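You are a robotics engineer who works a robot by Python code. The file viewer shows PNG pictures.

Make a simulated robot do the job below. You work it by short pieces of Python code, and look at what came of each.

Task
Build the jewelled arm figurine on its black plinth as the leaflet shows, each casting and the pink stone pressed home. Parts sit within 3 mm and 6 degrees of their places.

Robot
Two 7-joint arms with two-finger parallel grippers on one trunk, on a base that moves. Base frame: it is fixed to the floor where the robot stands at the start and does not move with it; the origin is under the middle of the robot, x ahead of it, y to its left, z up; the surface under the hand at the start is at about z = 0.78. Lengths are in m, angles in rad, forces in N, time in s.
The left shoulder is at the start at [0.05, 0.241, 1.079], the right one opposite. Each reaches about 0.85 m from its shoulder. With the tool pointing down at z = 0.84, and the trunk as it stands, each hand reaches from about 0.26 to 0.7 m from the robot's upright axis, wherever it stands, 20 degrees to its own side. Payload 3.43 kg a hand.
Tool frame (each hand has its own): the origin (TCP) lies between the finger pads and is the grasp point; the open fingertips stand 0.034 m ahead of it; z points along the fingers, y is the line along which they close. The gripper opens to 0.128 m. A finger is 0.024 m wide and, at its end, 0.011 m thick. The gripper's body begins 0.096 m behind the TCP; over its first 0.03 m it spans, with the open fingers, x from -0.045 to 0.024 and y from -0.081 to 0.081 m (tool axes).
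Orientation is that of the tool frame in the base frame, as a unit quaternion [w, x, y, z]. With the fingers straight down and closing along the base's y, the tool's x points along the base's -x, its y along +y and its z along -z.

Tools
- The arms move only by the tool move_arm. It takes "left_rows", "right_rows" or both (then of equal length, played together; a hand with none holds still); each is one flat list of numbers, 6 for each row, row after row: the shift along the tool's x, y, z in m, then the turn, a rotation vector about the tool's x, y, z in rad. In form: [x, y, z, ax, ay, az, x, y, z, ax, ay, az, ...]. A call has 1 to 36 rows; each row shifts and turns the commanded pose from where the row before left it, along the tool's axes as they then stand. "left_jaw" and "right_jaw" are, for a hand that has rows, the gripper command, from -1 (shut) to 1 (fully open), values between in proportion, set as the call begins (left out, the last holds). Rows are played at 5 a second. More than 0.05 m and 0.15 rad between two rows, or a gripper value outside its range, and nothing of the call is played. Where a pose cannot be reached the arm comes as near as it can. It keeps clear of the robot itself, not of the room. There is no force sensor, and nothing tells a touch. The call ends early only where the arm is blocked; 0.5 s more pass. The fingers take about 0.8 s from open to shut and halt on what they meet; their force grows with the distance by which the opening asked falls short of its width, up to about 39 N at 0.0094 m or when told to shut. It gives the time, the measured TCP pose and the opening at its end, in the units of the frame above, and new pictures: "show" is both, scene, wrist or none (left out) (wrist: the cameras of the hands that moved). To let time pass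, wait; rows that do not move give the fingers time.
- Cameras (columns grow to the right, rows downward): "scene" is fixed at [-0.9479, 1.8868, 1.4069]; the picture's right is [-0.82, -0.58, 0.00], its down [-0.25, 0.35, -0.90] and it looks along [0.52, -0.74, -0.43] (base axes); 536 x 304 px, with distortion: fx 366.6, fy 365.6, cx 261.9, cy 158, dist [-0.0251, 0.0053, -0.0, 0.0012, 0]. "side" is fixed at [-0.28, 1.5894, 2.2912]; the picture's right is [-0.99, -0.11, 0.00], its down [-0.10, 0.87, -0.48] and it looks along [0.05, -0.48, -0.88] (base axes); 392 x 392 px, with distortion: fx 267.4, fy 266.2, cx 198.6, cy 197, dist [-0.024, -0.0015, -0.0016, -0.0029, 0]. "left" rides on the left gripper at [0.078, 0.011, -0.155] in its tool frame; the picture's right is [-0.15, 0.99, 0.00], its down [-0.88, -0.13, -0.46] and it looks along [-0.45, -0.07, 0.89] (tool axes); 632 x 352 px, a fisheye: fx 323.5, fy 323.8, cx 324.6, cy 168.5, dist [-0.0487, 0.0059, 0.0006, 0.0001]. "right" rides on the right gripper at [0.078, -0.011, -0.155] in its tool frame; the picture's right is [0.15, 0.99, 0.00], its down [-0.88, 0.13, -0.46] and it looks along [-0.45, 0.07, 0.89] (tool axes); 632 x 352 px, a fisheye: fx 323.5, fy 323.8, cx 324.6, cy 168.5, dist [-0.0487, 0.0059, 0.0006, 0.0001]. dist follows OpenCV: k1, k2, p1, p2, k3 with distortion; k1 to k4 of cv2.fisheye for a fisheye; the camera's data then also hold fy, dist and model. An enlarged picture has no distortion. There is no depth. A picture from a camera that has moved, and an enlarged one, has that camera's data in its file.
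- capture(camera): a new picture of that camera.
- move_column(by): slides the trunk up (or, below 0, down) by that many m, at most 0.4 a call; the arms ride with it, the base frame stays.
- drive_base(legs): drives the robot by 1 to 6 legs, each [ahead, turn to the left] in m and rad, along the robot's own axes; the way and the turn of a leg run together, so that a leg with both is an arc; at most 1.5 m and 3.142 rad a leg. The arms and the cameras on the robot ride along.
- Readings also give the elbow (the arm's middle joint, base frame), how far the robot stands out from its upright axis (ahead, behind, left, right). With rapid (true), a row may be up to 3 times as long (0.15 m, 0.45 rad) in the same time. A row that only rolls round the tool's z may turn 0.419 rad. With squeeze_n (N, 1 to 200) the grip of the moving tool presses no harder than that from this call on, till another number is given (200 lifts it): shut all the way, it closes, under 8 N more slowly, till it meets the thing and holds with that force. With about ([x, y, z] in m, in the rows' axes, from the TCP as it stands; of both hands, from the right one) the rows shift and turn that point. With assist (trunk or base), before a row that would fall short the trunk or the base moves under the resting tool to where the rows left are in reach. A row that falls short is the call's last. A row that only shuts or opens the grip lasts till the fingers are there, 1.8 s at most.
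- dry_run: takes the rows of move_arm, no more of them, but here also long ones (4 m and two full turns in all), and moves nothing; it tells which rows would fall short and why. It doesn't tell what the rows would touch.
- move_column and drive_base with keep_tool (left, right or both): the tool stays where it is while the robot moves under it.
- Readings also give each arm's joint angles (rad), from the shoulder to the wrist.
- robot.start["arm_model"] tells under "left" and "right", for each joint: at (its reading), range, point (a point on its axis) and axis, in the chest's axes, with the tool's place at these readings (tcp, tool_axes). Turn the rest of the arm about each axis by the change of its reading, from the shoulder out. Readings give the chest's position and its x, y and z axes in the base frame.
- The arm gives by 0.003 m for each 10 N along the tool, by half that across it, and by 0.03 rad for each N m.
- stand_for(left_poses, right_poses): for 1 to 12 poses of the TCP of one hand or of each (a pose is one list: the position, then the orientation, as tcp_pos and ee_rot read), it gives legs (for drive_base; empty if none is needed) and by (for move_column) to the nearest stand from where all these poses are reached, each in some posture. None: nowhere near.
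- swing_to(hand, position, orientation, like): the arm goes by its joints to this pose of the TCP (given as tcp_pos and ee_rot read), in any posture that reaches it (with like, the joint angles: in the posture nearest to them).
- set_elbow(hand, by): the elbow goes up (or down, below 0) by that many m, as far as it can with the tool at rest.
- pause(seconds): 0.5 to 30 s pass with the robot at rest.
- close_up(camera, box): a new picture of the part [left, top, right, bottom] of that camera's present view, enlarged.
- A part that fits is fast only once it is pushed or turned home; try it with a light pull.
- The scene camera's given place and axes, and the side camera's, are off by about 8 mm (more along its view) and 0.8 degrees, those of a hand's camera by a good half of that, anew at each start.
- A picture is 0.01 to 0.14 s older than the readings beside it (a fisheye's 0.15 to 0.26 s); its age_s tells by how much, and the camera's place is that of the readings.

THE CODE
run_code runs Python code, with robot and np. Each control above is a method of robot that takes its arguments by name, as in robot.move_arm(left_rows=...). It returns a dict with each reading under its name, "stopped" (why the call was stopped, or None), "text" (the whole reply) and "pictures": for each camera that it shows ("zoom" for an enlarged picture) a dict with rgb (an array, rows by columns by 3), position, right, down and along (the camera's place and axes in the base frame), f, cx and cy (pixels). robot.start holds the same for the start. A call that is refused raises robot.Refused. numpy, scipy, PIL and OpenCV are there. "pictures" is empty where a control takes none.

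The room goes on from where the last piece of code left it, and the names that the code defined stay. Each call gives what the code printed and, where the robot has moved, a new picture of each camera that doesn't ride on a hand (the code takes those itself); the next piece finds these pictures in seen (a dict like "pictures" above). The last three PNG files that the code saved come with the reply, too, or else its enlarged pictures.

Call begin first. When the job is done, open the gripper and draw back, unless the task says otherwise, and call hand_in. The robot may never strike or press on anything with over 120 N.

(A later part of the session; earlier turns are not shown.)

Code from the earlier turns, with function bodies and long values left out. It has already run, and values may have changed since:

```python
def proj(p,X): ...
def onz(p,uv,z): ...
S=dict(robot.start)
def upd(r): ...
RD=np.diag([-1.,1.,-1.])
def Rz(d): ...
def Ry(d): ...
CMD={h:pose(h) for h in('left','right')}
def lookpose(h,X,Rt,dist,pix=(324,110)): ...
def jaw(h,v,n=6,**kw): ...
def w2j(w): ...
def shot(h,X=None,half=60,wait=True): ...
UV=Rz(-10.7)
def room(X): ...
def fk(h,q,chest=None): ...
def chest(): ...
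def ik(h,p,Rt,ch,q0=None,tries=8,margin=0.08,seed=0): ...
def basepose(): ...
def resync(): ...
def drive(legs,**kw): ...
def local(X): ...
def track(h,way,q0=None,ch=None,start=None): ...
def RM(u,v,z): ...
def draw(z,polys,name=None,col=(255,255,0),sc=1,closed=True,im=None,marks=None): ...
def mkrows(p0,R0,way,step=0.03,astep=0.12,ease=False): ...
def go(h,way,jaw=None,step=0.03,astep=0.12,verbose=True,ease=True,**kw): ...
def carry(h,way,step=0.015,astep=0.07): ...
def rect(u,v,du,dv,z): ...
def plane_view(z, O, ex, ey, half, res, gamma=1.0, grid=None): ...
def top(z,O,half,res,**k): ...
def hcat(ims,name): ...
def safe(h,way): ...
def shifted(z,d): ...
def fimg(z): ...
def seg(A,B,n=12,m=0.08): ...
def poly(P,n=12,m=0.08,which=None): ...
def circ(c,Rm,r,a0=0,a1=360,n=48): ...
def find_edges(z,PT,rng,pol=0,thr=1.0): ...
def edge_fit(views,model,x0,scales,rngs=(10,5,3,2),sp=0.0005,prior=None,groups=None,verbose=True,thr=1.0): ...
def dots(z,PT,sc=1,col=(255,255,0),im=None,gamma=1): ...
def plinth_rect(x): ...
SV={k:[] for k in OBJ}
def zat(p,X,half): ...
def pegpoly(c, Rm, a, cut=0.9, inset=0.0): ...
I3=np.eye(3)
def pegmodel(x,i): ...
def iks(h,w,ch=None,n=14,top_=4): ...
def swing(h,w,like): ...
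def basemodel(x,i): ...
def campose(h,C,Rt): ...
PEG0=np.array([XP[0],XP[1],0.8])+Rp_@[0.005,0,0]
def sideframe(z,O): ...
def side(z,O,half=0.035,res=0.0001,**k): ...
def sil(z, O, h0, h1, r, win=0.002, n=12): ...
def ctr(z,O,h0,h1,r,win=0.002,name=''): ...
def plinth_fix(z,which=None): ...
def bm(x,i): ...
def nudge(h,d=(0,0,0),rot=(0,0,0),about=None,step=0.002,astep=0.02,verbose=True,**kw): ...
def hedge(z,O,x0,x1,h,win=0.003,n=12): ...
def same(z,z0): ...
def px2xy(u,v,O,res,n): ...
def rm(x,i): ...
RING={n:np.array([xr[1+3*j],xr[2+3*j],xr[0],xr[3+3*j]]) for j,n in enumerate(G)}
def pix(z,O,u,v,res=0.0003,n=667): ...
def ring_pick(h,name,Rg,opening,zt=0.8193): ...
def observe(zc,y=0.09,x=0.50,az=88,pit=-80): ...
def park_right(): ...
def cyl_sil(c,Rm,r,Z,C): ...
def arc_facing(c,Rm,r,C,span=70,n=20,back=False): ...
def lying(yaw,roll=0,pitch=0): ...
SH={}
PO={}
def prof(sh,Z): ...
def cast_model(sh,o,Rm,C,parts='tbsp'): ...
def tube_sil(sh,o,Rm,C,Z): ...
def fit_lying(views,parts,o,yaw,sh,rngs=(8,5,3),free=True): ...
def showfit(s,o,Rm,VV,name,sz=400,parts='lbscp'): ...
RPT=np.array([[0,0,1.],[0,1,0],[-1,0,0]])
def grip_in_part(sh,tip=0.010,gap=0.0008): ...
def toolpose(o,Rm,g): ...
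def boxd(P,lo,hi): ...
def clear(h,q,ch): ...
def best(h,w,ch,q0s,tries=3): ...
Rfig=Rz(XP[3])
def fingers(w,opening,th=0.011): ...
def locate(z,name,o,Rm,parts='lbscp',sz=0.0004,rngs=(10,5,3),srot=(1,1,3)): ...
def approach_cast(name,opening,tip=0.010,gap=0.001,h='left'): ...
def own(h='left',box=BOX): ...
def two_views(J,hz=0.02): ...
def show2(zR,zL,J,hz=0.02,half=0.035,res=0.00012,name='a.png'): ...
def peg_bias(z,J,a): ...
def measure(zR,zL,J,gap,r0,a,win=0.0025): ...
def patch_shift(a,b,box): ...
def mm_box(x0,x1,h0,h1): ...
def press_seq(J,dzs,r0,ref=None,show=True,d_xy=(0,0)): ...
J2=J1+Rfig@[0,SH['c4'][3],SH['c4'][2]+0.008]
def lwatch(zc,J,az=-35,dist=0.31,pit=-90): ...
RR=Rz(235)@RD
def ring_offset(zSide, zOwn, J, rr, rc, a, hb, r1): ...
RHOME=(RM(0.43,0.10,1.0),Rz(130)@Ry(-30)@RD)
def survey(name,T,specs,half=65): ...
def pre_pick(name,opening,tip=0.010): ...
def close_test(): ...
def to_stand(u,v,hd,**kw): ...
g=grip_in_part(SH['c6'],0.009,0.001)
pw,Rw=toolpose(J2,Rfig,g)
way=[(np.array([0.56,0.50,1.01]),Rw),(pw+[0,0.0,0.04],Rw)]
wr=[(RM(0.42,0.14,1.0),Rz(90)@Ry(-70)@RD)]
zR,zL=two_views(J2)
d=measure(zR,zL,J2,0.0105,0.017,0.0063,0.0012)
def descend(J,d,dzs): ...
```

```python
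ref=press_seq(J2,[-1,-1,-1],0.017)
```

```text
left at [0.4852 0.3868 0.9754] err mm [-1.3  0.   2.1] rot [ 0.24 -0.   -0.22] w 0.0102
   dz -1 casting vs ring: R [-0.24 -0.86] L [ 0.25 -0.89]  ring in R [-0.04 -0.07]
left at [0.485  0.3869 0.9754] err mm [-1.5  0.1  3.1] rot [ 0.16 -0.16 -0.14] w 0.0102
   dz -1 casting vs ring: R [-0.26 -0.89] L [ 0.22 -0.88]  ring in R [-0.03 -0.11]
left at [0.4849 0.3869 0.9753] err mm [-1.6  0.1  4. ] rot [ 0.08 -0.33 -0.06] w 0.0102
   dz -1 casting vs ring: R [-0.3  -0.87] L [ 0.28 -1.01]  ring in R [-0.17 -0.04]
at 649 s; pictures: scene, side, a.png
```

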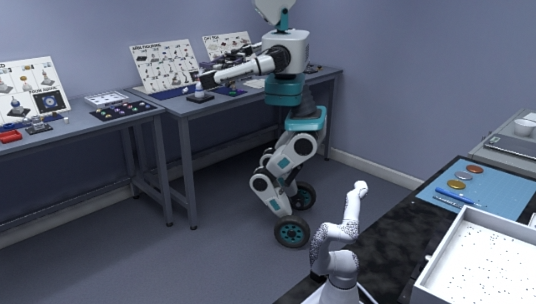

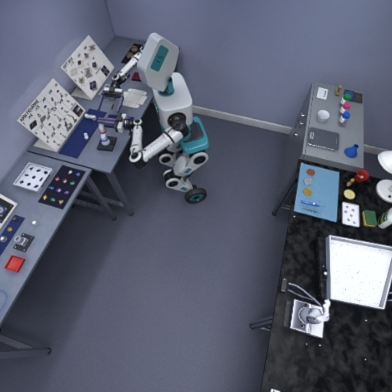

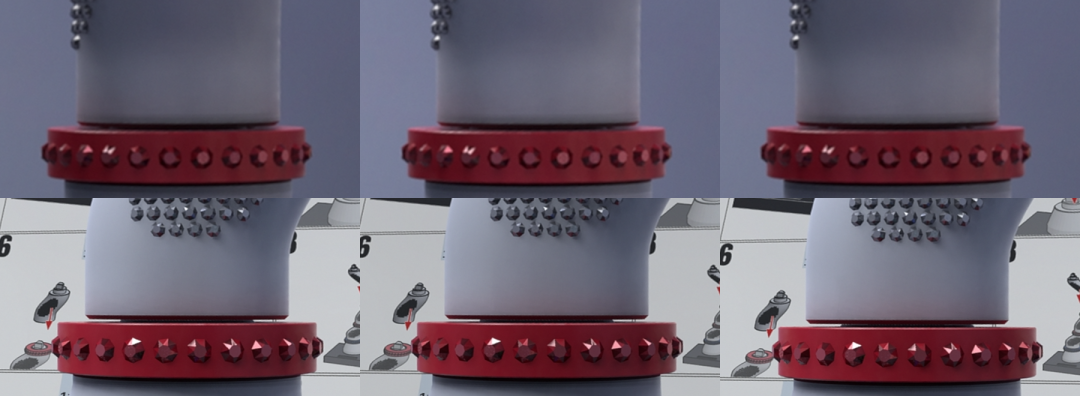

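```python
press_seq(J2,[2.9,1.0,0.7,-1.7],0.017,ref);
```

```text
left at [0.4851 0.387  0.9754] err mm [-1.4  0.2  1.2] rot [ 0.16 -0.16  0.02] w 0.0102
   dz 2.9 casting vs ring: R [-0.21 -0.87] L [ 0.28 -0.98]  ring in R [-0.01 -0.09]
left at [0.4852 0.387  0.9754] err mm [-1.3  0.2  0.2] rot [ 0.16 -0.16 -0.14] w 0.0102
   dz 1.0 casting vs ring: R [-0.21 -0.88] L [ 0.28 -0.98]  ring in R [ 0.01 -0.07]
left at [0.4851 0.3871 0.9755] err mm [-1.4  0.3 -0.4] rot [ 0.16 -0.16 -0.14] w 0.0102
   dz 0.7 casting vs ring: R [-0.2  -0.88] L [ 0.28 -0.97]  ring in R [-0.03 -0.03]
left at [0.485  0.3869 0.9754] err mm [-1.5  0.1  1.2] rot [ 0.16 -0.16 -0.14] w 0.0102
   dz -1.7 casting vs ring: R [-0.26 -0.86] L [ 0.28 -0.99]  ring in R [-0.1  -0.04]
at 658 s; pictures: scene, side, a.png
```

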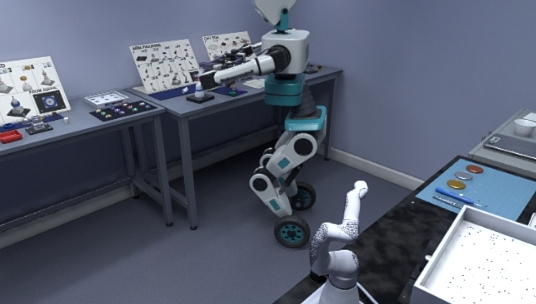

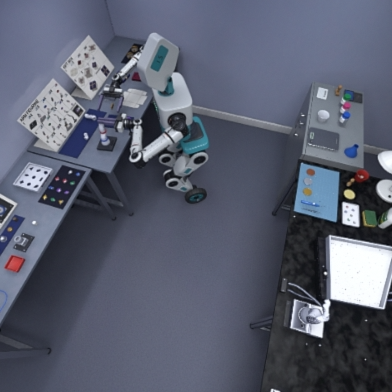

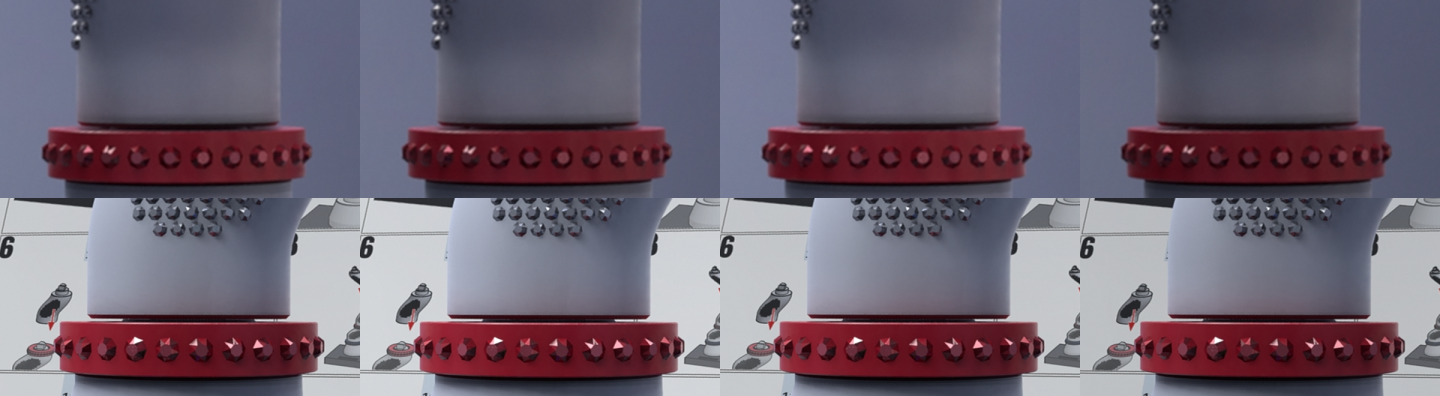

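```python
jaw('left',w2j(0.032),6)
go('left',(CMD['left'][0]+[-0.015,0,0.025],CMD['left'][1]),step=0.006)
J3=J2+Rfig@[0,SH['c6'][3],SH['c6'][2]+0.008]; print(J3)
zR,zL=two_views(J3,0.0); show2(zR,zL,J3,0.0,half=0.03,name='b.png')
wl=lwatch(0.955,J3); way=[(CMD['left'][0]+[-0.01,0.02,0.02],CMD['left'][1]),wl]
assert safe('left',way); go('left',way,jaw=w2j(0.02),step=0.02); print(S['left_joint angles'])
c=RING['green']
wayr=[(np.array([0.48,0.17,0.98]),Rz(100)@Ry(-45)@RD),(np.r_[c[:2],0.93],Rz(160)@RD),(np.r_[c[:2],0.88],RR)]
print(safe('right',wayr+[(np.r_[c[:2],0.819],RR),(np.r_[c[:2]+[0.05,0],1.03],RR),(J3+[0,0,0.07],RR),(J3+[0,0,0.026],RR)]))
```

```text
left at [0.4715 0.3877 1.0003] err mm [0.  0.9 1.1] rot [ 0.16 -0.16 -0.14] w 0.0316
[0.5091 0.3866 0.9623]
left at [0.3741 0.4662 1.0335] err mm [-1.5  0.1  1. ] rot [ 0.18 -0.23  0.2 ] w 0.0196
[1.299, 1.218, -1.475, 2.407, -0.384, -0.185, 1.773]
True
at 666 s; pictures: scene, side, b.png
```

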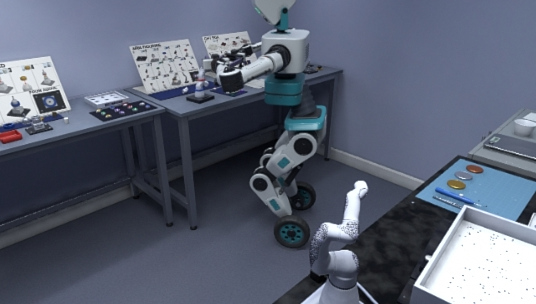

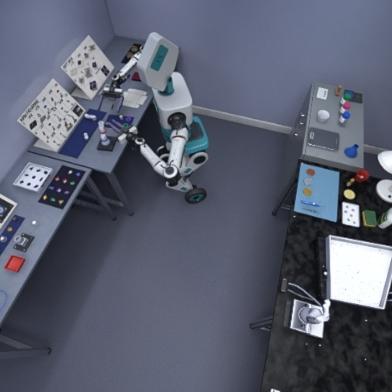

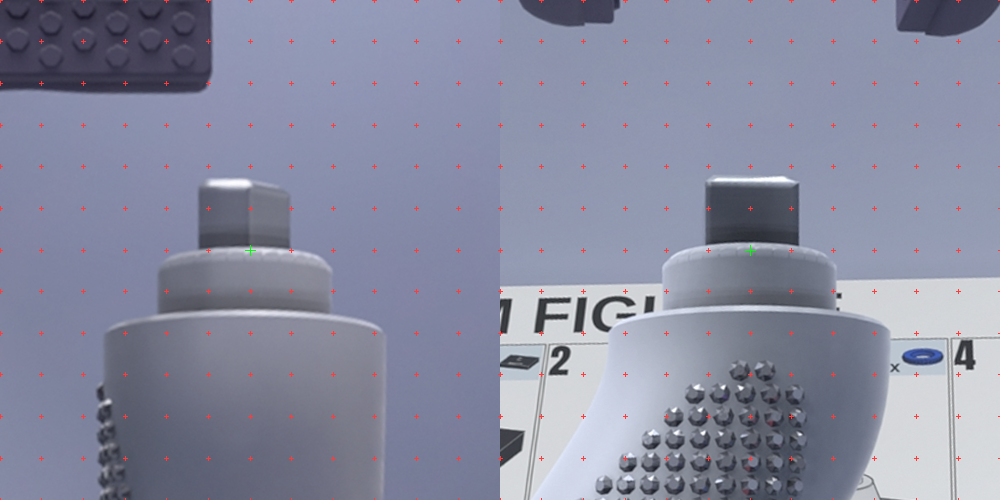

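```python
J3=J3+[-0.0005,0,-0.0007]
go('right',wayr); print(S['right_joint angles'])
z0,z1=ring_pick('right','green',RR,0.056)
carry('right',[(np.r_[CMD['right'][0][:2]+[0.04,-0.02],1.03],RR),(J3+[0,0,0.07],RR)]); print(S['right_joint angles'])
go('right',(J3+[0,0,0.048],RR),step=0.006)
zL=shot('left',J3+[0,0,0.005],45); zR=shot('right',J3+[0,0,0.01],70,wait=False)
def ring_offset(zSide,zOwn,J,rr,rc,a,hb,r1):
    e1=sil(zSide,J,hb+0.0005,hb+0.002,rr,0.0025); e1b=sil(zSide,J,hb+0.0062,hb+0.0074,rr,0.0025); e2=sil(zSide,J,-0.0065,-0.003,rc,0.0025)
    print('side ring',e1*1000,e1b*1000,'collar',e2*1000); s1=(e1.mean()+e1b.mean())/2-e2.mean()
    m1=lambda x,i:np.r_[arc_facing(x,I3,rr,zOwn['position'],70,30,back=True),circ(x,I3,rc+0.0013,n=30)]
    x1,_=edge_fit([zOwn],m1,J+[0,0,hb+0.008],[1e-3]*3,sp=0,rngs=(14,8,5,3),prior=lambda x:[(x[2]-J[2]-hb-0.008)/0.0003])
    m2=lambda x,i:np.r_[arc_facing(np.r_[x[:2],J[2]-0.008],I3,r1,zOwn['position'],50,24),poly(pegpoly(np.r_[x[:2],J[2]+0.0078],Rfig,a),6,0.15)]
    x2,_=edge_fit([zOwn],m2,J[:2],[1e-3]*2,sp=0,rngs=(10,5,3))
    ex=sideframe(zOwn,J)[0][:2]; s2=(x1[:2]-x2)@ex
    d=np.linalg.solve(np.array([sideframe(zSide,J)[0][:2],ex]),[s1,s2])*1000; print('ring - collar',d,'own view alone',(x1[:2]-x2)*1000)
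    return d,dots(zOwn,np.r_[m2(x2,0),m1(x1,0)])
d,im=ring_offset(zL,zR,J3,0.0195,0.0105,0.0055,0.0135,0.017)
hcat([side(zL,J3+[0,0,0.005],res=0.00012,grid=0.005,gamma=0.8),im],'a.png')
```

```text
right at [0.4166 0.243  0.8822] err mm [ 1.  -0.1  2.2] rot [-0.26 -0.    0.03] w 0.1278
[1.958, 0.764, -1.892, 2.093, -1.351, 1.398, 0.7]
right at [0.4162 0.2435 0.8564] err mm [0.6 0.4 2.1] rot [-0.05 -0.15  0.03] w 0.0999
fit [0.4163 0.2444 0.0195] med px 0.03 n 60 shift mm []
right at [0.4159 0.2446 0.821 ] err mm [-0.1 -0.4  1.7] rot [-0.05 -0.15  0.03] w 0.0562
width 0.0376
right at [0.4158 0.2444 0.8326] err mm [-0.2 -0.6  1.3] rot [ 0.05 -0.1  -0.08] w 0.0376
right at [0.4565 0.2265 1.0313] err mm [0.5 1.5 1.3] rot [ 0.05 -0.1   0.03] w 0.0376
right at [0.511  0.3858 1.0344] err mm [ 2.4 -0.8  2.8] rot [ 0.05 -0.1   0.03] w 0.0376
[2.058, 0.223, -1.756, 1.129, -1.115, 1.709, 0.332]
right at [0.5083 0.3863 1.0105] err mm [-0.3 -0.3  0.9] rot [ 0.05 -0.1   0.03] w 0.0376
side ring [-18.64  19.8 ] [-18.64  19.8 ] collar [-10.66  11.3 ]
fit [0.5091 0.3856 0.9808] med px 0.19 n 55 shift mm []
fit [0.5078 0.3865] med px 1.37 n 45 shift mm []
ring - collar [ 1.1456 -1.1275] own view alone [ 1.3077 -0.855 ]
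at 695 s; pictures: scene, side, a.png
```

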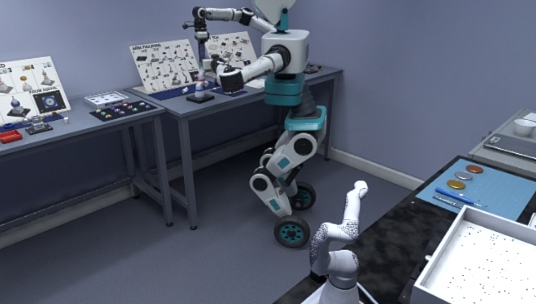

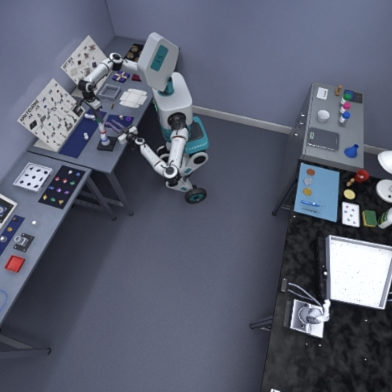

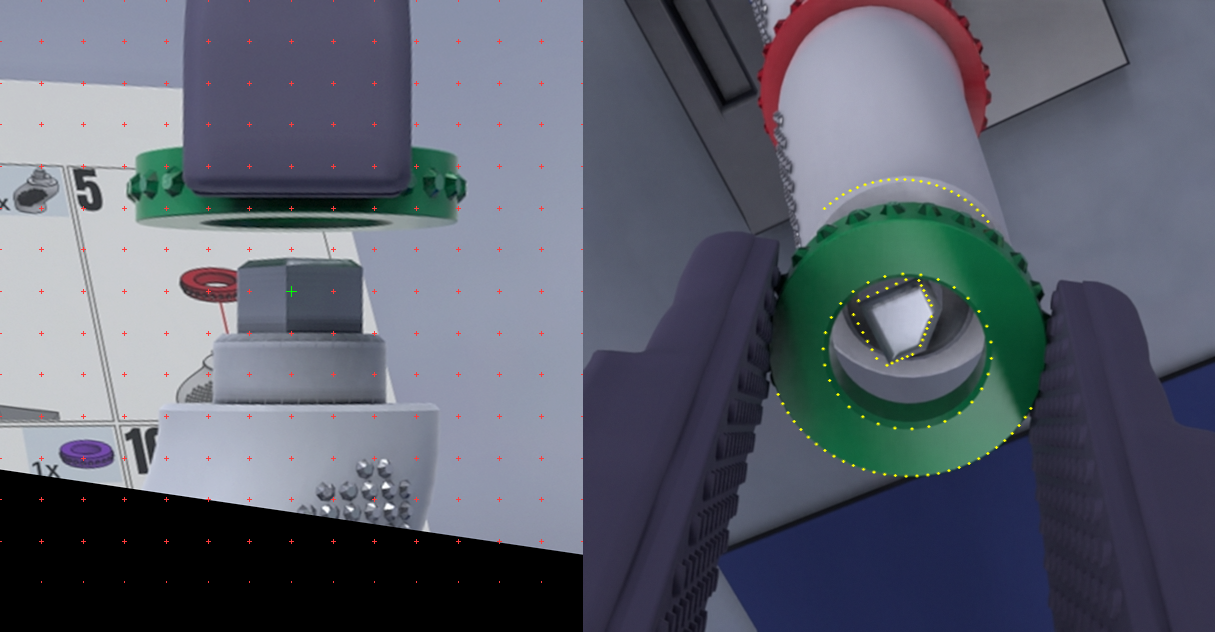

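```python
exs=sideframe(zL,J3)[0]; exo=sideframe(zR,J3)[0]; print(exs,exo)
nudge('right',0.35*exs-0.7*exo+[0,0,-11.5],step=0.002)
zL=shot('left',J3+[0,0,0.005],45); zR=shot('right',J3+[0,0,0.005],50,wait=False)
dp=sideframe(zR,J3)[1]
hcat([side(zL,J3+[0,0,0.005],res=0.00012,grid=0.005,gamma=0.8),plane_view(zR,J3+[0,0,0.001],exo,dp,0.025,0.00008,gamma=0.7,grid=0.005)],'a.png')
```

```text
[-0.5769 -0.8168  0.    ] [-0.8594  0.5113  0.    ]
right at [0.5095 0.3865 0.9984] err mm [0.5 0.6 0.3] rot [-0.05 -0.15  0.03] w 0.0376
at 698 s; pictures: scene, side, a.png
```

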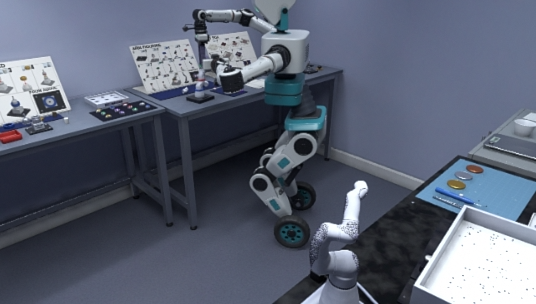

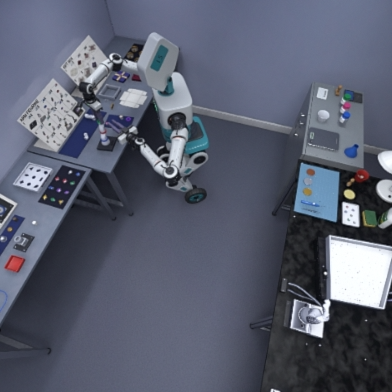

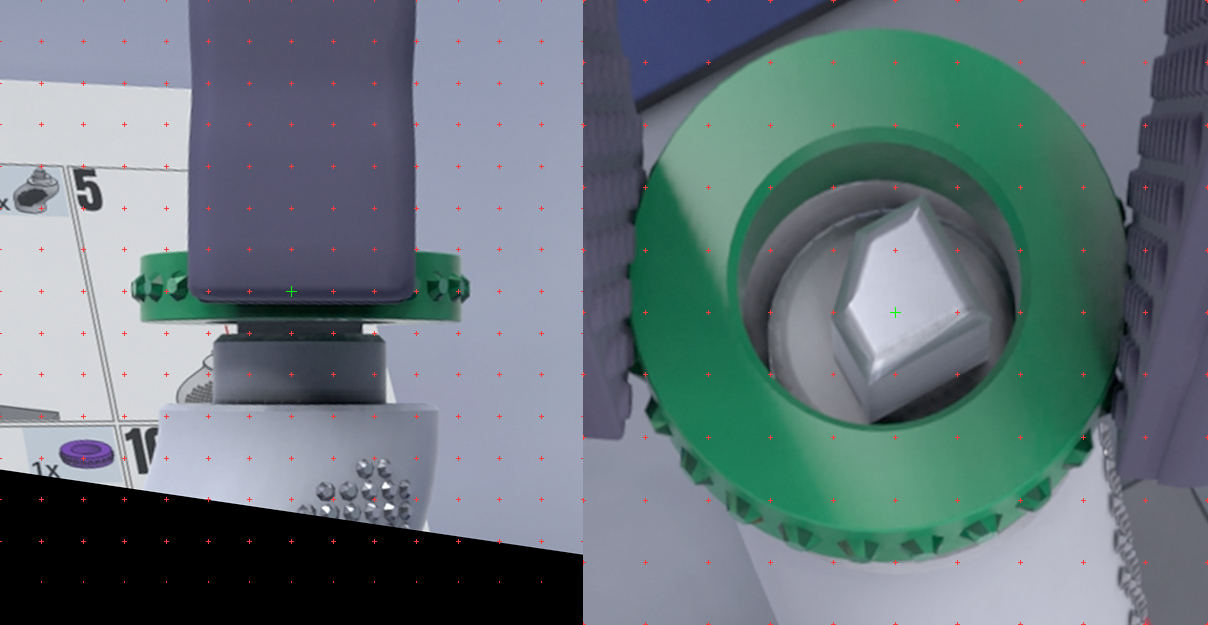

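```python
nudge('right',1.4*exo-0.1*exs,step=0.001)
zR=shot('right',J3+[0,0,0.005],50); ims=[plane_view(zR,J3+[0,0,0.001],exo,dp,0.02,0.00008,gamma=0.7,grid=0.005)]
for dz in(-4.5,-4.5):
    nudge('right',(0,0,dz),step=0.001)
    zL=shot('left',J3+[0,0,0.005],45); ims.append(side(zL,J3+[0,0,0.005],res=0.00014,grid=0.005,gamma=0.8))
hcat(ims,'a.png')
```

```text
right at [0.5096 0.3869 0.9979] err mm [ 1.8  0.2 -0.2] rot [-0.05 -0.15  0.03] w 0.0376
right at [0.5075 0.3881 0.9944] err mm [-0.3  1.4  0.8] rot [ 0.05 -0.1   0.03] w 0.0376
right at [0.5082 0.3872 0.9901] err mm [0.4 0.5 1. ] rot [-0.05 -0.15  0.03] w 0.0376
at 706 s; pictures: scene, side, a.png
```

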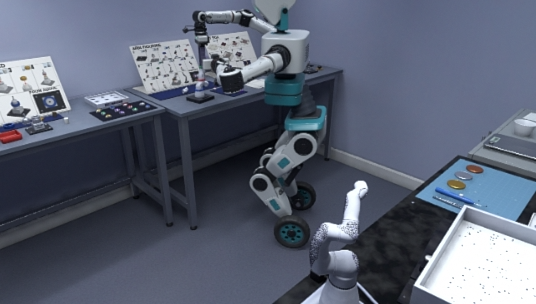

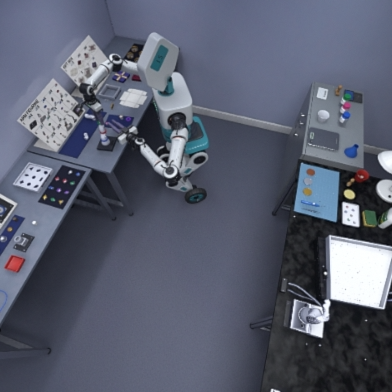

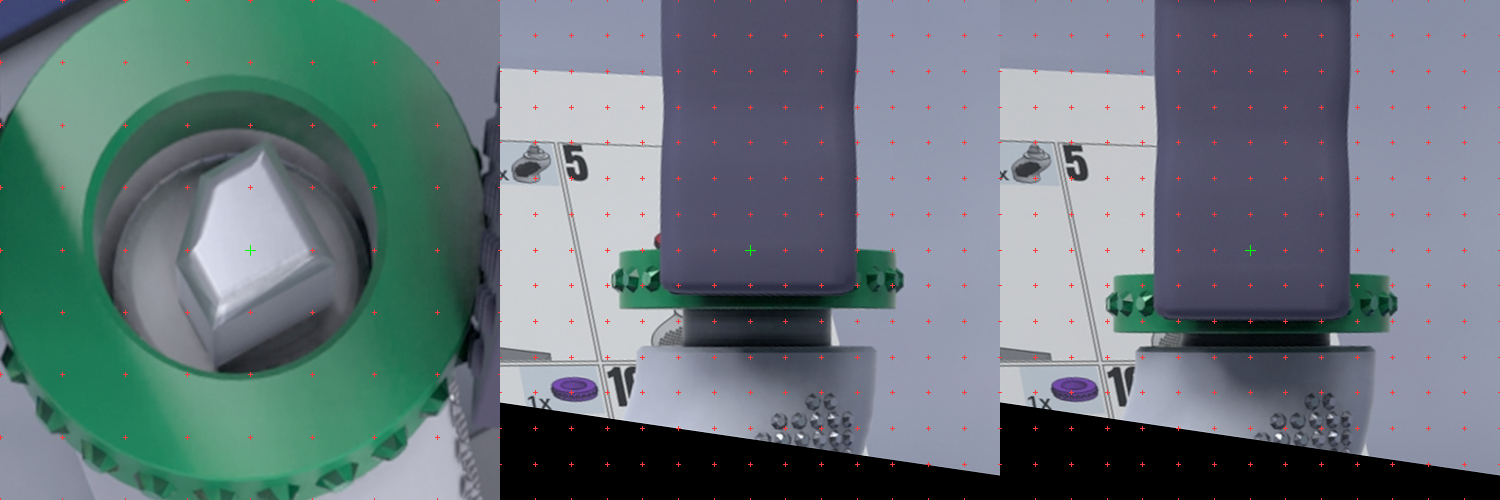

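```python
nudge('right',0.5*exs+0.2*exo+[0,0,-2.3],step=0.001)
zL=shot('left',J3+[0,0,0.005],45); ims=[side(zL,J3+[0,0,0.005],res=0.00014,grid=0.005,gamma=0.8)]
jaw('right',w2j(0.056),6); nudge('right',(0,0,45),step=0.01)
zL=shot('left',J3+[0,0,0.005],45); ims.append(side(zL,J3+[0,0,0.005],res=0.00014,grid=0.005,gamma=0.8))
zR=shot('right',J3,60,wait=False); ims.append(top(zR,J3,0.035,0.00014,grid=0.005))
hcat(ims,'a.png')
```

```text
right at [0.508  0.3866 0.9879] err mm [0.6 0.2 1.1] rot [-0.05 -0.15 -0.08] w 0.0376
right at [0.5078 0.3862 1.034 ] err mm [ 0.4 -0.2  2.2] rot [-0.05 -0.15  0.03] w 0.0559
at 713 s; pictures: scene, side, a.png
```

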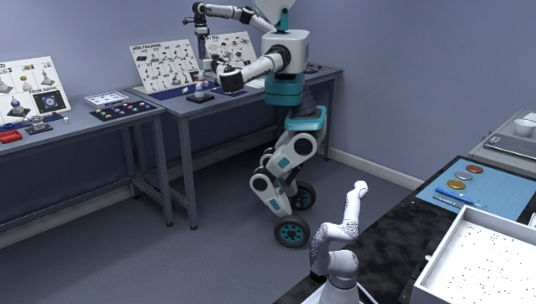

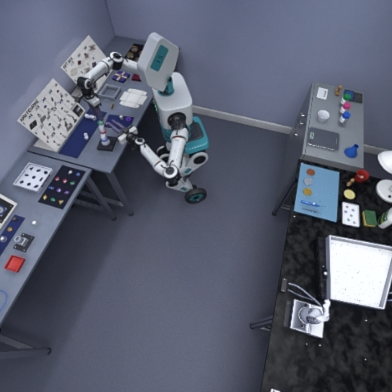

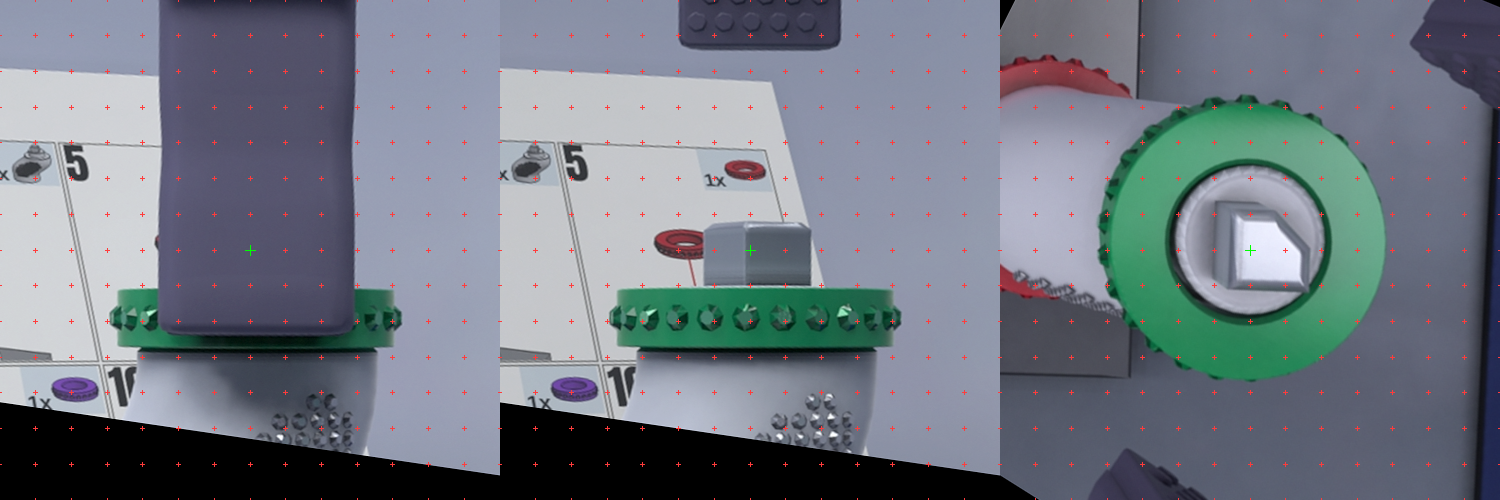

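```python
def to_pick_stand():
    wr=[(CMD['right'][0]+[0,-0.08,0.01],CMD['right'][1]),(RM(0.43,0.15,1.02),Rz(160)@RD),RHOME]
    assert safe('right',wr); go('right',wr,verbose=False)
    wl=[(RM(0.36,0.68,max(1.03,CMD['left'][0][2]-0.03)),Rz(-20)@Ry(-80)@RD),(RM(0.56,0.68,0.96),UV@Ry(-50)@RD)]
    assert safe('left',wl); go('left',wl,jaw=1); print(S['left_joint angles'])
    to_stand(0.05,0.262,-8,keep_tool='both')
to_pick_stand()
FIG=[PEG0+[0,0,z_] for z_ in(0,0.02,0.04)]+[J2+[0,0,z_] for z_ in(-0.02,0,0.02)]+[J3+[0,0,z_] for z_ in(-0.02,0,0.005)]
def figclear(h,q=None,ch=None):
    p,Rt,P,A=fk(h,q if q is not None else S[h+'_joint angles'],ch or chest()); F=np.array(FIG)
    arm=np.array([P[1]+(P[3]-P[1])*t for t in np.linspace(0,1,8)]+[P[3]+(P[5]-P[3])*t for t in np.linspace(0,1,8)]+[P[5]+(p-P[5])*t for t in(0.2,0.4)])
    da=np.linalg.norm(arm[:,None]-F[None],axis=2).min()-0.062-0.02
    Fl=(F-p)@Rt; dg=min(boxd(Fl,[-0.045,-0.081,-0.15],[0.035,0.081,-0.096]).min(),boxd(Fl,[0.05,-0.04,-0.185],[0.105,0.04,-0.13]).min())-0.02
    return round(float(da),3),round(float(dg),3)
o,Rm=PO['c10']; pg,Rg=toolpose(o,lying(-105.1),grip_in_part(SH['c10'],0.007,0.001)); print(room(pg))
way=[(RM(0.62,0.62,0.90),Rz(-30)@RD),(pg+[0,0,0.05],Rg),(pg,Rg)]
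print(safe('left',way))
for o_ in track('left',way): print(o_ and (o_[0],o_[1],room(o_[2]),figclear('left',o_[1])))
```

```text
left at [0.6759 0.564  0.9597] err mm [-0.6 -0.2 -0.3] rot [ 0.27 -0.07  0.06] w 0.1279
[2.051, 0.052, -2.576, 0.995, -0.3, 0.335, 2.815]
legs [[0, np.float64(-23.36511364331185)], [np.float64(0.0961798747093427), 0], [0, np.float64(-18.1407470808808)]]
stopped: None base (array([-0.0449,  0.2444]), np.float64(28.288828082799764)) [0.804, 0.28, 0.366, 0.6]
0.1279 [2.1, 0.213, -2.562, 1.15, -0.553, 0.283, 3.009] [2.307, 1.361, -2.026, 1.717, -0.848, 1.806, 1.656] [0.559  0.6801 0.9601] [0.4316 0.1    1.0005]
[0.5962 0.4702 0.8236]
left hand would fall short: row 2, 3, 4, 5, 6, 7, 8, 9, 10 (row 2: the arm is stretched; short by 0.011 m and 0.087 rad; no clear posture reaches the last pose from here; it does with the base 0.2 m ahead and 0.0 to the left; with assist the robot looks for a 
False
None
None
None
at 728 s; pictures: scene, side
```

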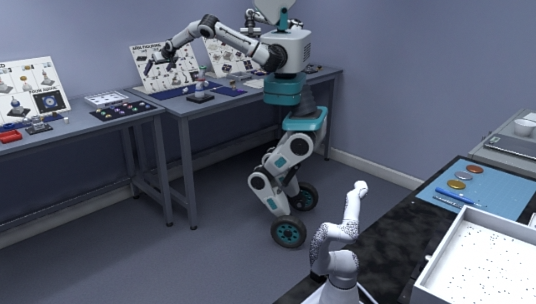

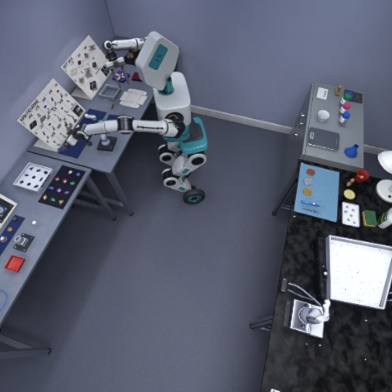

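```python
w=(RM(0.55,0.70,0.99),UV@Ry(-45)@RD)
o_=ik('left',*w,chest(),[1.7,0.3,-1.87,1.15,1.6,-0.6,0.3],1); print(o_)
swing('left',w,o_[0][1])
to_stand(0.05,0.262,-8,keep_tool='both')
print(safe('left',way))
for o_ in track('left',way): print(o_ and (o_[0],o_[1],room(o_[2]),figclear('left',o_[1])))
```

```text
[(0.77, array([ 1.4567,  0.3671, -1.0354,  1.0364,  1.1467, -1.1473,  0.0822]), array([0.2282, 0.6734, 1.058 ]))]
swing None [1.45, 0.36, -1.011, 1.035, 1.127, -1.162, 0.077] [-0.1363 -0.3028  0.4677] [0.1236 0.0147 0.0253]
legs [[0, np.float64(-18.083050177505648)], [np.float64(0.09617895062585102), 0], [0, np.float64(-18.200316311054657)]]
stopped: None base (array([0.0494, 0.262 ]), np.float64(-7.90889031730271)) [0.56, 0.28, 0.599, 0.458]
0.1279 [1.042, 1.93, -0.906, 2.119, 1.452, -0.897, 0.513] [2.044, 0.552, -1.874, 1.496, -0.648, 1.639, 1.443] [0.5497 0.7007 0.9904] [0.4312 0.0995 0.9999]
True
(0.25, array([ 1.5557,  1.0263, -1.359 ,  1.3157,  1.5124, -1.7612,  0.0841]), array([0.3428, 0.7223, 1.0804]), (0.167, 0.138))
(0.33, array([ 1.556 ,  0.8382, -1.4528,  1.5399,  1.5576, -1.6775, -0.8091]), array([0.3819, 0.6786, 1.078 ]), (0.091, 0.067))
(0.4, array([ 1.4286,  0.8381, -1.4245,  1.543 ,  1.4748, -1.6083, -0.8134]), array([0.3801, 0.6789, 1.0503]), (0.063, 0.067))
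at 741 s; pictures: scene, side
```

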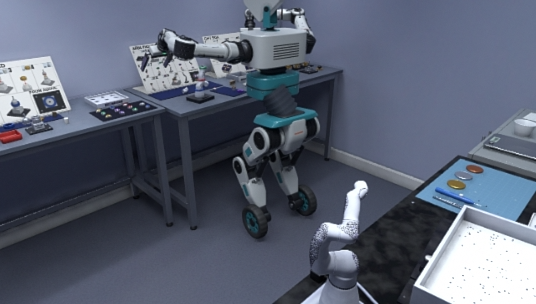

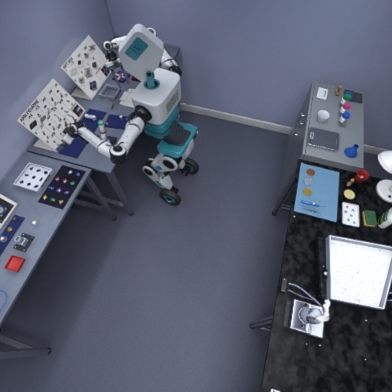

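```python
go('left',way[0],jaw=w2j(0.028)); print(S['left_joint angles'],room(S['left_elbow']),figclear('left'))
pre_pick('c10',0.028,0.007); print(S['left_joint angles'],room(S['left_elbow']),figclear('left'))
z,o2,R2=approach_cast('c10',0.028,tip=0.007); print(figclear('left'))
a=dots(z,cast_model(SH['c10'],o2,R2,z['position'],'lbscp')); hcat([a],'b.png')
close_test()
```

```text
left at [0.724  0.4932 0.9009] err mm [-0.3 -0.9  0.9] rot [0.01 0.47 0.09] w 0.0284
[1.286, 0.953, -0.927, 1.307, 1.295, -1.922, 0.056] [0.3497 0.7118 1.0412] (0.147, 0.137)
[0.5963 0.4702 0.8236]
left at [0.6741 0.352  0.8822] err mm [ 0.9  0.7 -1.4] rot [ 0.34  0.12 -0.11] w 0.0284
[1.398, 0.801, -1.19, 1.531, 1.436, -1.824, -0.822] [0.3829 0.6688 1.0473] (0.082, 0.068)
left at [0.6734 0.3514 0.8514] err mm [ 0.2  0.1 -0.2] rot [ 0.07 -0.09 -0.02] w 0.0284
fit [-0.      0.0019 -0.0001 -0.0911  0.6759 -0.0371] med px 0.24 n 69 shift mm []
to go [ -0.7615   1.1055 -28.1377] yaw -105.00624281738145
left at [0.6717 0.3517 0.8244] err mm [-0.7 -0.7  0.9] rot [-0.04  0.01  0.1 ] w 0.0284
fit [-0.0005  0.0002 -0.      0.1441  0.6461 -0.0308] med px 0.24 n 68 shift mm []
to go [ 0.178  -0.5968 -0.6561] yaw -105.24118948425888
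left at [0.6719 0.3517 0.8245] err mm [-0.7 -0.1  1. ] rot [-0.04  0.01  0.1 ] w 0.0284
fit [-0.0005  0.0001 -0.      0.069   0.5735 -0.0317] med px 0.23 n 68 shift mm []
left [ 0.3896 -0.5236 -0.629 ]
(0.055, 0.065)
0.007
left at [0.6717 0.3526 0.8316] err mm [-0.9  0.8  0.1] rot [-0.06 -0.15  0.1 ] w 0.007
0.0069
at 764 s; pictures: scene, side, b.png, a.png
```

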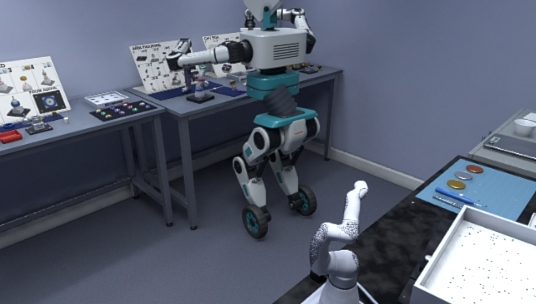

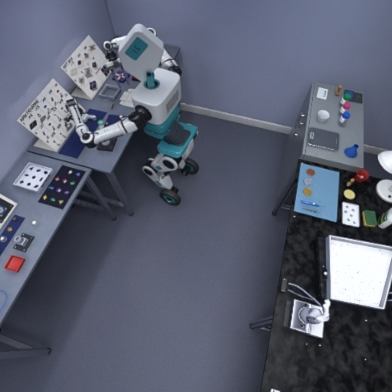

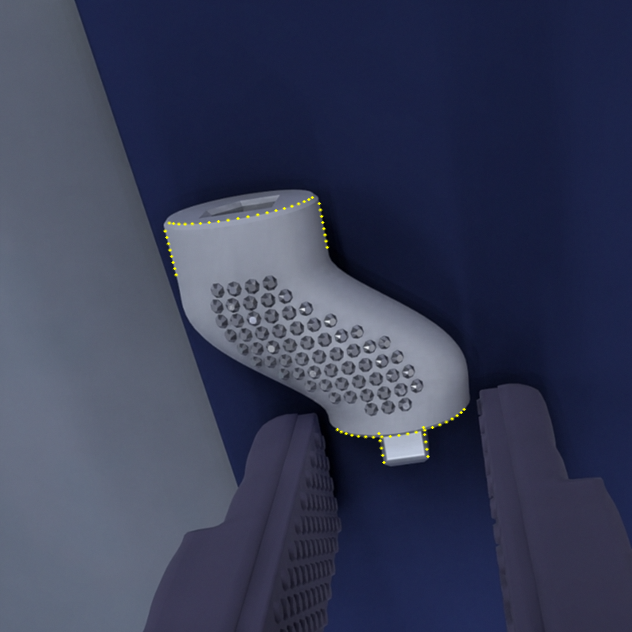

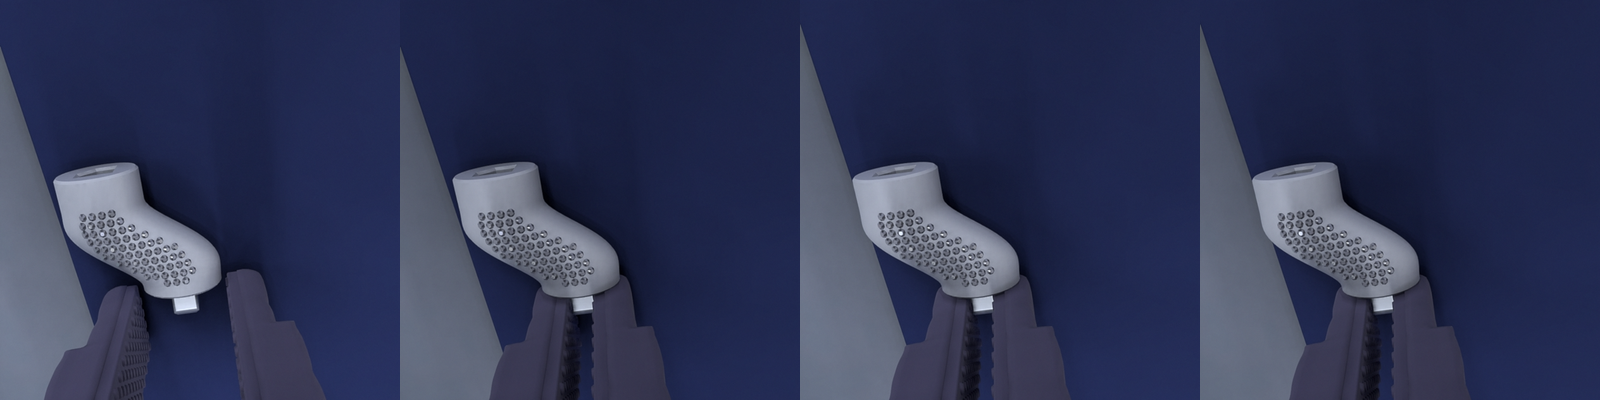

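```python
zpick=CMD['left'][0][2]-0.008
Rg=UV@RD; pg=RM(0.645,0.66,zpick)
way=[(CMD['left'][0]+[0,0,0.012],CMD['left'][1]),(RM(0.63,0.62,zpick+0.02),Rz(-70)@RD),(pg+[0,0,0.015],Rg)]
assert safe('left',way); carry('left',way)
go('left',(pg+[0,0,-0.0003],Rg),step=0.003)
jaw('left',w2j(0.028),6); zt=shot('left'); g=grip_in_part(SH['c10'],0.007,0.001); R10=zt['Rt']@RPT.T; o10=zt['pt']-R10@g; o10[2]=0.7966
nudge('left',(0,0,50),step=0.01)
z=shot('left',o10+R10@[0,0.01,0.025],60); o2,R2=locate(z,'c10',o10,R10); PO['c10']=(o2,R2); print(o2,o10)
hcat([dots(z,cast_model(SH['c10'],o2,R2,z['position'],'lbscp'))],'a.png')
T=RM(0.655,0.325,0.80)
for spec in [(UV@Ry(-15)@RD,0.28),(UV@Ry(-5)@RD@Rz(-70),0.28),(UV@Ry(0)@RD,0.26)]:
    w=lookpose('left',T,spec[0],spec[1],(324,120)); 
    o_=track('left',[w])[0]; print(room(w[0]),o_ and (o_[0],o_[1],room(o_[2]),figclear('left',o_[1])))
```

```text
left at [0.6723 0.3497 0.8447] err mm [-0.3 -2.1  1.2] rot [-0.06 -0.15 -0.06] w 0.0069
left at [0.7338 0.4913 0.8429] err mm [-0.4 -0.9 -0.6] rot [-0.09  0.07 -0.05] w 0.0069
left at [0.7557 0.5287 0.8391] err mm [-0.6 -0.1  0.6] rot [-0.11  0.01  0.15] w 0.0069
left at [0.7556 0.529  0.8226] err mm [-0.7  0.2 -0.6] rot [-0.11  0.01  0.03] w 0.0069
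left at [0.7563 0.5287 0.8754] err mm [-0.  -0.1  2.2] rot [-0.11  0.01  0.03] w 0.0277
fit [ 0.0003 -0.0009  0.0017  0.4958 -2.3824  0.0427] med px 0.61 n 62 shift mm []
[0.7018 0.5184 0.7983] [0.7015 0.5192 0.7966]
[0.6163 0.3271 0.904 ] (0.43, array([ 1.6341,  0.5387, -1.4973,  1.5822,  1.3845, -1.5757,  1.173 ]), array([0.4249, 0.5961, 1.0994]), (0.071, 0.105))
[0.6398 0.3159 0.9096] (0.33, array([ 1.6237,  0.3866, -1.4437,  1.224 ,  1.4944, -1.6765,  2.1906]), array([0.4371, 0.5506, 1.0985]), (0.067, 0.151))
[0.6508 0.3262 0.8915] (0.3, array([ 1.5862,  0.3412, -1.4273,  1.0576,  1.5103, -1.7074,  0.8513]), array([0.4398, 0.5367, 1.0879]), (0.055, 0.149))
at 780 s; pictures: scene, side, a.png
```

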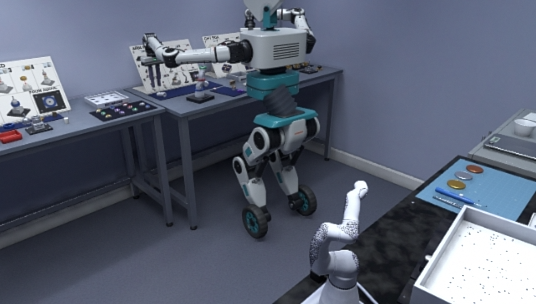

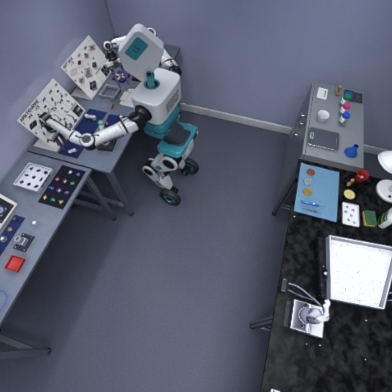

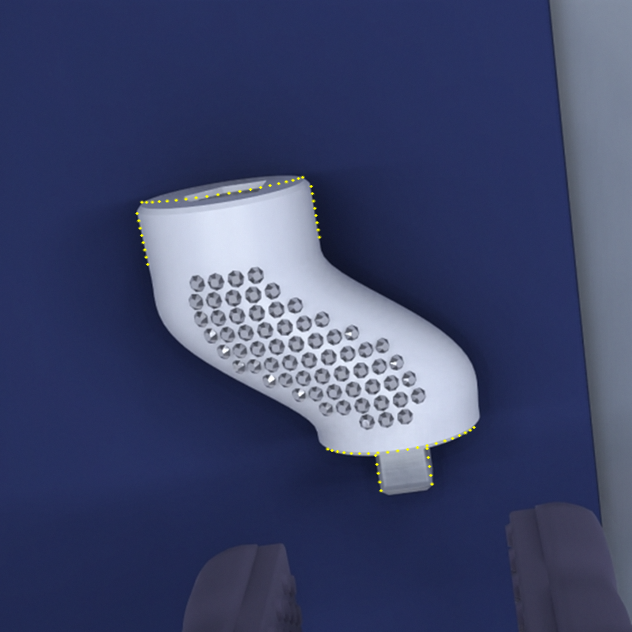

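```python
PO['c10']=(np.r_[PO['c10'][0][:2],0.7966],lying(-10.4))
go('left',(RM(0.63,0.62,0.92),UV@Ry(-10)@RD),jaw=1)
r=upd(robot.set_elbow(hand='left',by=0.15)); print(r['stopped'],room(S['left_elbow']),S['left_joint angles'])
for v in(0.52,0.42):
    go('left',(RM(0.63,v,0.92),UV@Ry(-10)@RD)); print(room(S['left_elbow']),S['left_joint angles'],figclear('left'))
```

```text
left at [0.7347 0.492  0.92  ] err mm [ 0.5 -0.2  0. ] rot [ 0.12 -0.15  0.  ] w 0.1277
None [0.3095 0.7144 1.2071] [2.377, 0.942, -2.55, 1.47, 1.972, -1.201, 0.412]
left at [0.7167 0.3959 0.9201] err mm [1.1 1.9 0.1] rot [ 0.12 -0.15  0.  ] w 0.1277
[0.3471 0.6949 1.1807] [2.135, 0.88, -2.161, 1.55, 1.808, -1.316, 0.703] (0.123, 0.078)
left at [0.6982 0.2964 0.9208] err mm [1.2 0.7 0.8] rot [ 0.23 -0.16  0.01] w 0.1277
[0.3849 0.6346 1.1961] [2.079, 0.649, -2.098, 1.518, 1.843, -1.295, 0.895] (0.127, 0.081)
at 788 s; pictures: scene, side
```

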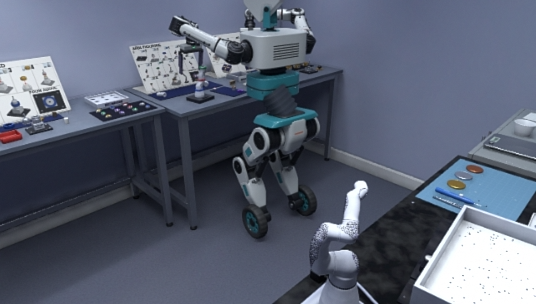

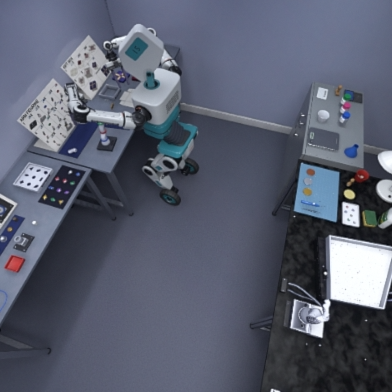

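```python
def survey(name,T,specs,half=65):
    out=[]
    for Rt,dist in specs:
        w=lookpose('left',T,Rt,dist,(324,120))
        if not safe('left',w): continue
        go('left',w,verbose=False); out.append(shot('left',T,half)); print(room(w[0]),S['left_joint angles'],figclear('left'))
    return out
SV['c8']=survey('c8',T,[(UV@Ry(-12)@RD,0.28),(UV@Ry(-5)@RD@Rz(-70),0.28),(UV@Ry(0)@RD,0.265),(UV@Ry(-5)@RD@Rz(75),0.28)],75)
O8=T
hcat([plane_view(z,O8,-UV[:,1],UV[:,0],0.06,0.00028,grid=0.01) for z in SV['c8']],'a.png')
```

```text
[0.6218 0.3271 0.9059] [2.026, 0.438, -2.061, 1.489, 1.829, -1.241, 1.089] (0.129, 0.113)
[0.6398 0.3159 0.9096] [2.005, 0.302, -2.128, 1.211, 2.046, -1.307, 2.107] (0.14, 0.153)
[0.6492 0.3264 0.8962] [1.876, 0.304, -1.986, 1.058, 1.981, -1.45, 0.81] (0.112, 0.151)
[0.6447 0.3357 0.91  ] [1.892, 0.403, -1.902, 1.223, 1.852, -1.435, -0.405] (0.118, 0.143)
at 804 s; pictures: scene, side, a.png
```

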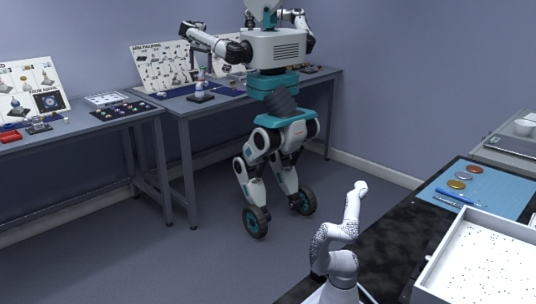

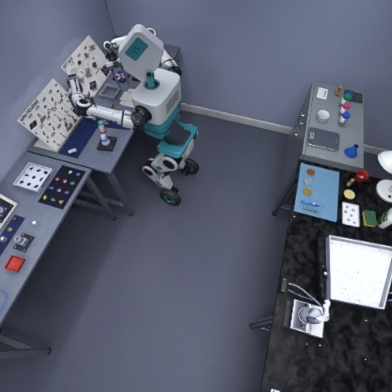

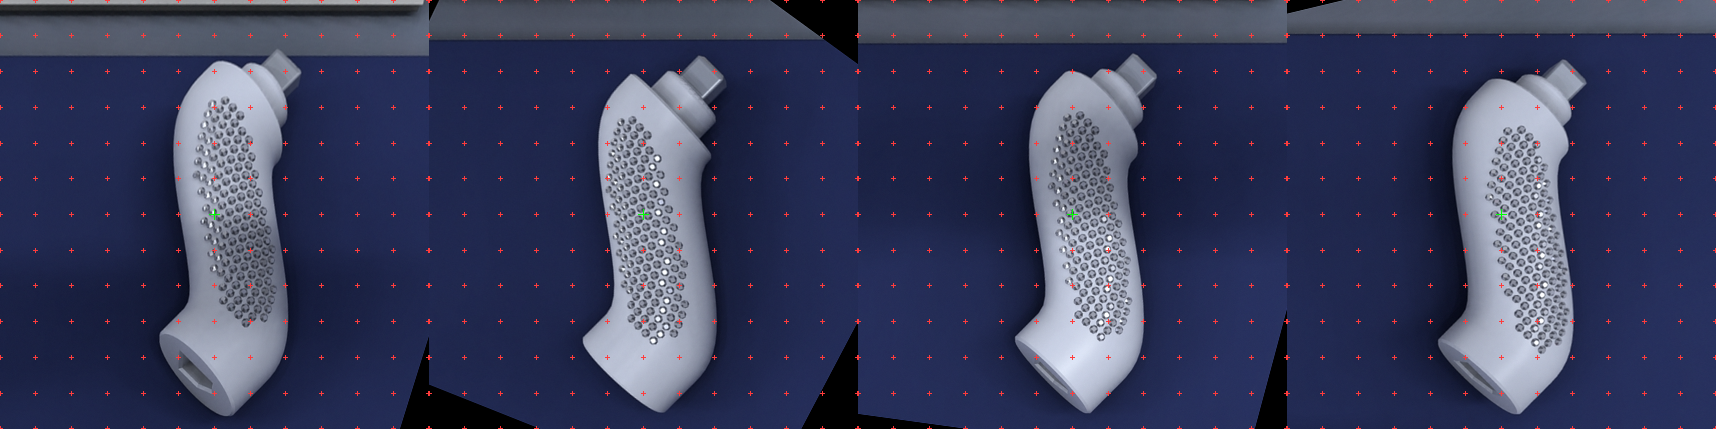

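```python
o8=O8+UV@[(214-375.5)*0.00028,(214-194)*0.00028,-0.001]
s,o,Rm,VV=fit_lying(SV['c8'],['lbBp','lbscp','lbsp','lbBp'],o8,-10.7-44,np.array([0.015,0.015,0.062,0.041,0,1,0.009,0.008,0.0048]),rngs=(12,8,5,3))
SH['c8']=s;PO['c8']=(o,Rm); showfit(s,o,Rm,VV,'a.png')
pg,Rg=toolpose(o,lying(np.degrees(np.arctan2(Rm[1,2],Rm[0,2]))),grip_in_part(s,0.008,0.001)); print(room(pg),safe('left',[(pg+[0,0,0.06],Rg),(pg,Rg)]))
corners=np.array([[x,y,z_] for x in(-0.045,0.024) for y in(-0.081,0.081) for z_ in(-0.096,)]); print(room(pg+corners@Rg.T))
print(room(onz(SV['c8'][0],proj(SV['c8'][0],O8+UV@[(214-14)*0.00028,0,0]),0.78)))
```

```text
fit [  0.6603   0.2121   0.7995 -55.7385  -0.7529  -0.5375   0.0149   0.0148   0.0621   0.0419   0.0089   0.0047] med px 0.23 n 292 shift mm [-0.3  0.6  0.2 -0.1  0.2 -0.   0.1 -0.2 -0.3  0.3 -1.   0.1]
shape mm [  14.9241   14.8372   62.0609   41.8654    0.     1000.        8.9391    8.        4.6709]
[0.6978 0.3019 0.8255] True
[[0.6723 0.2128 0.9215]
 [0.7869 0.3273 0.9215]
 [0.6235 0.2616 0.9215]
 [0.7381 0.3761 0.9215]]
[[0.7274 0.3237 0.78  ]]
at 804 s; pictures: scene, side, a.png
```

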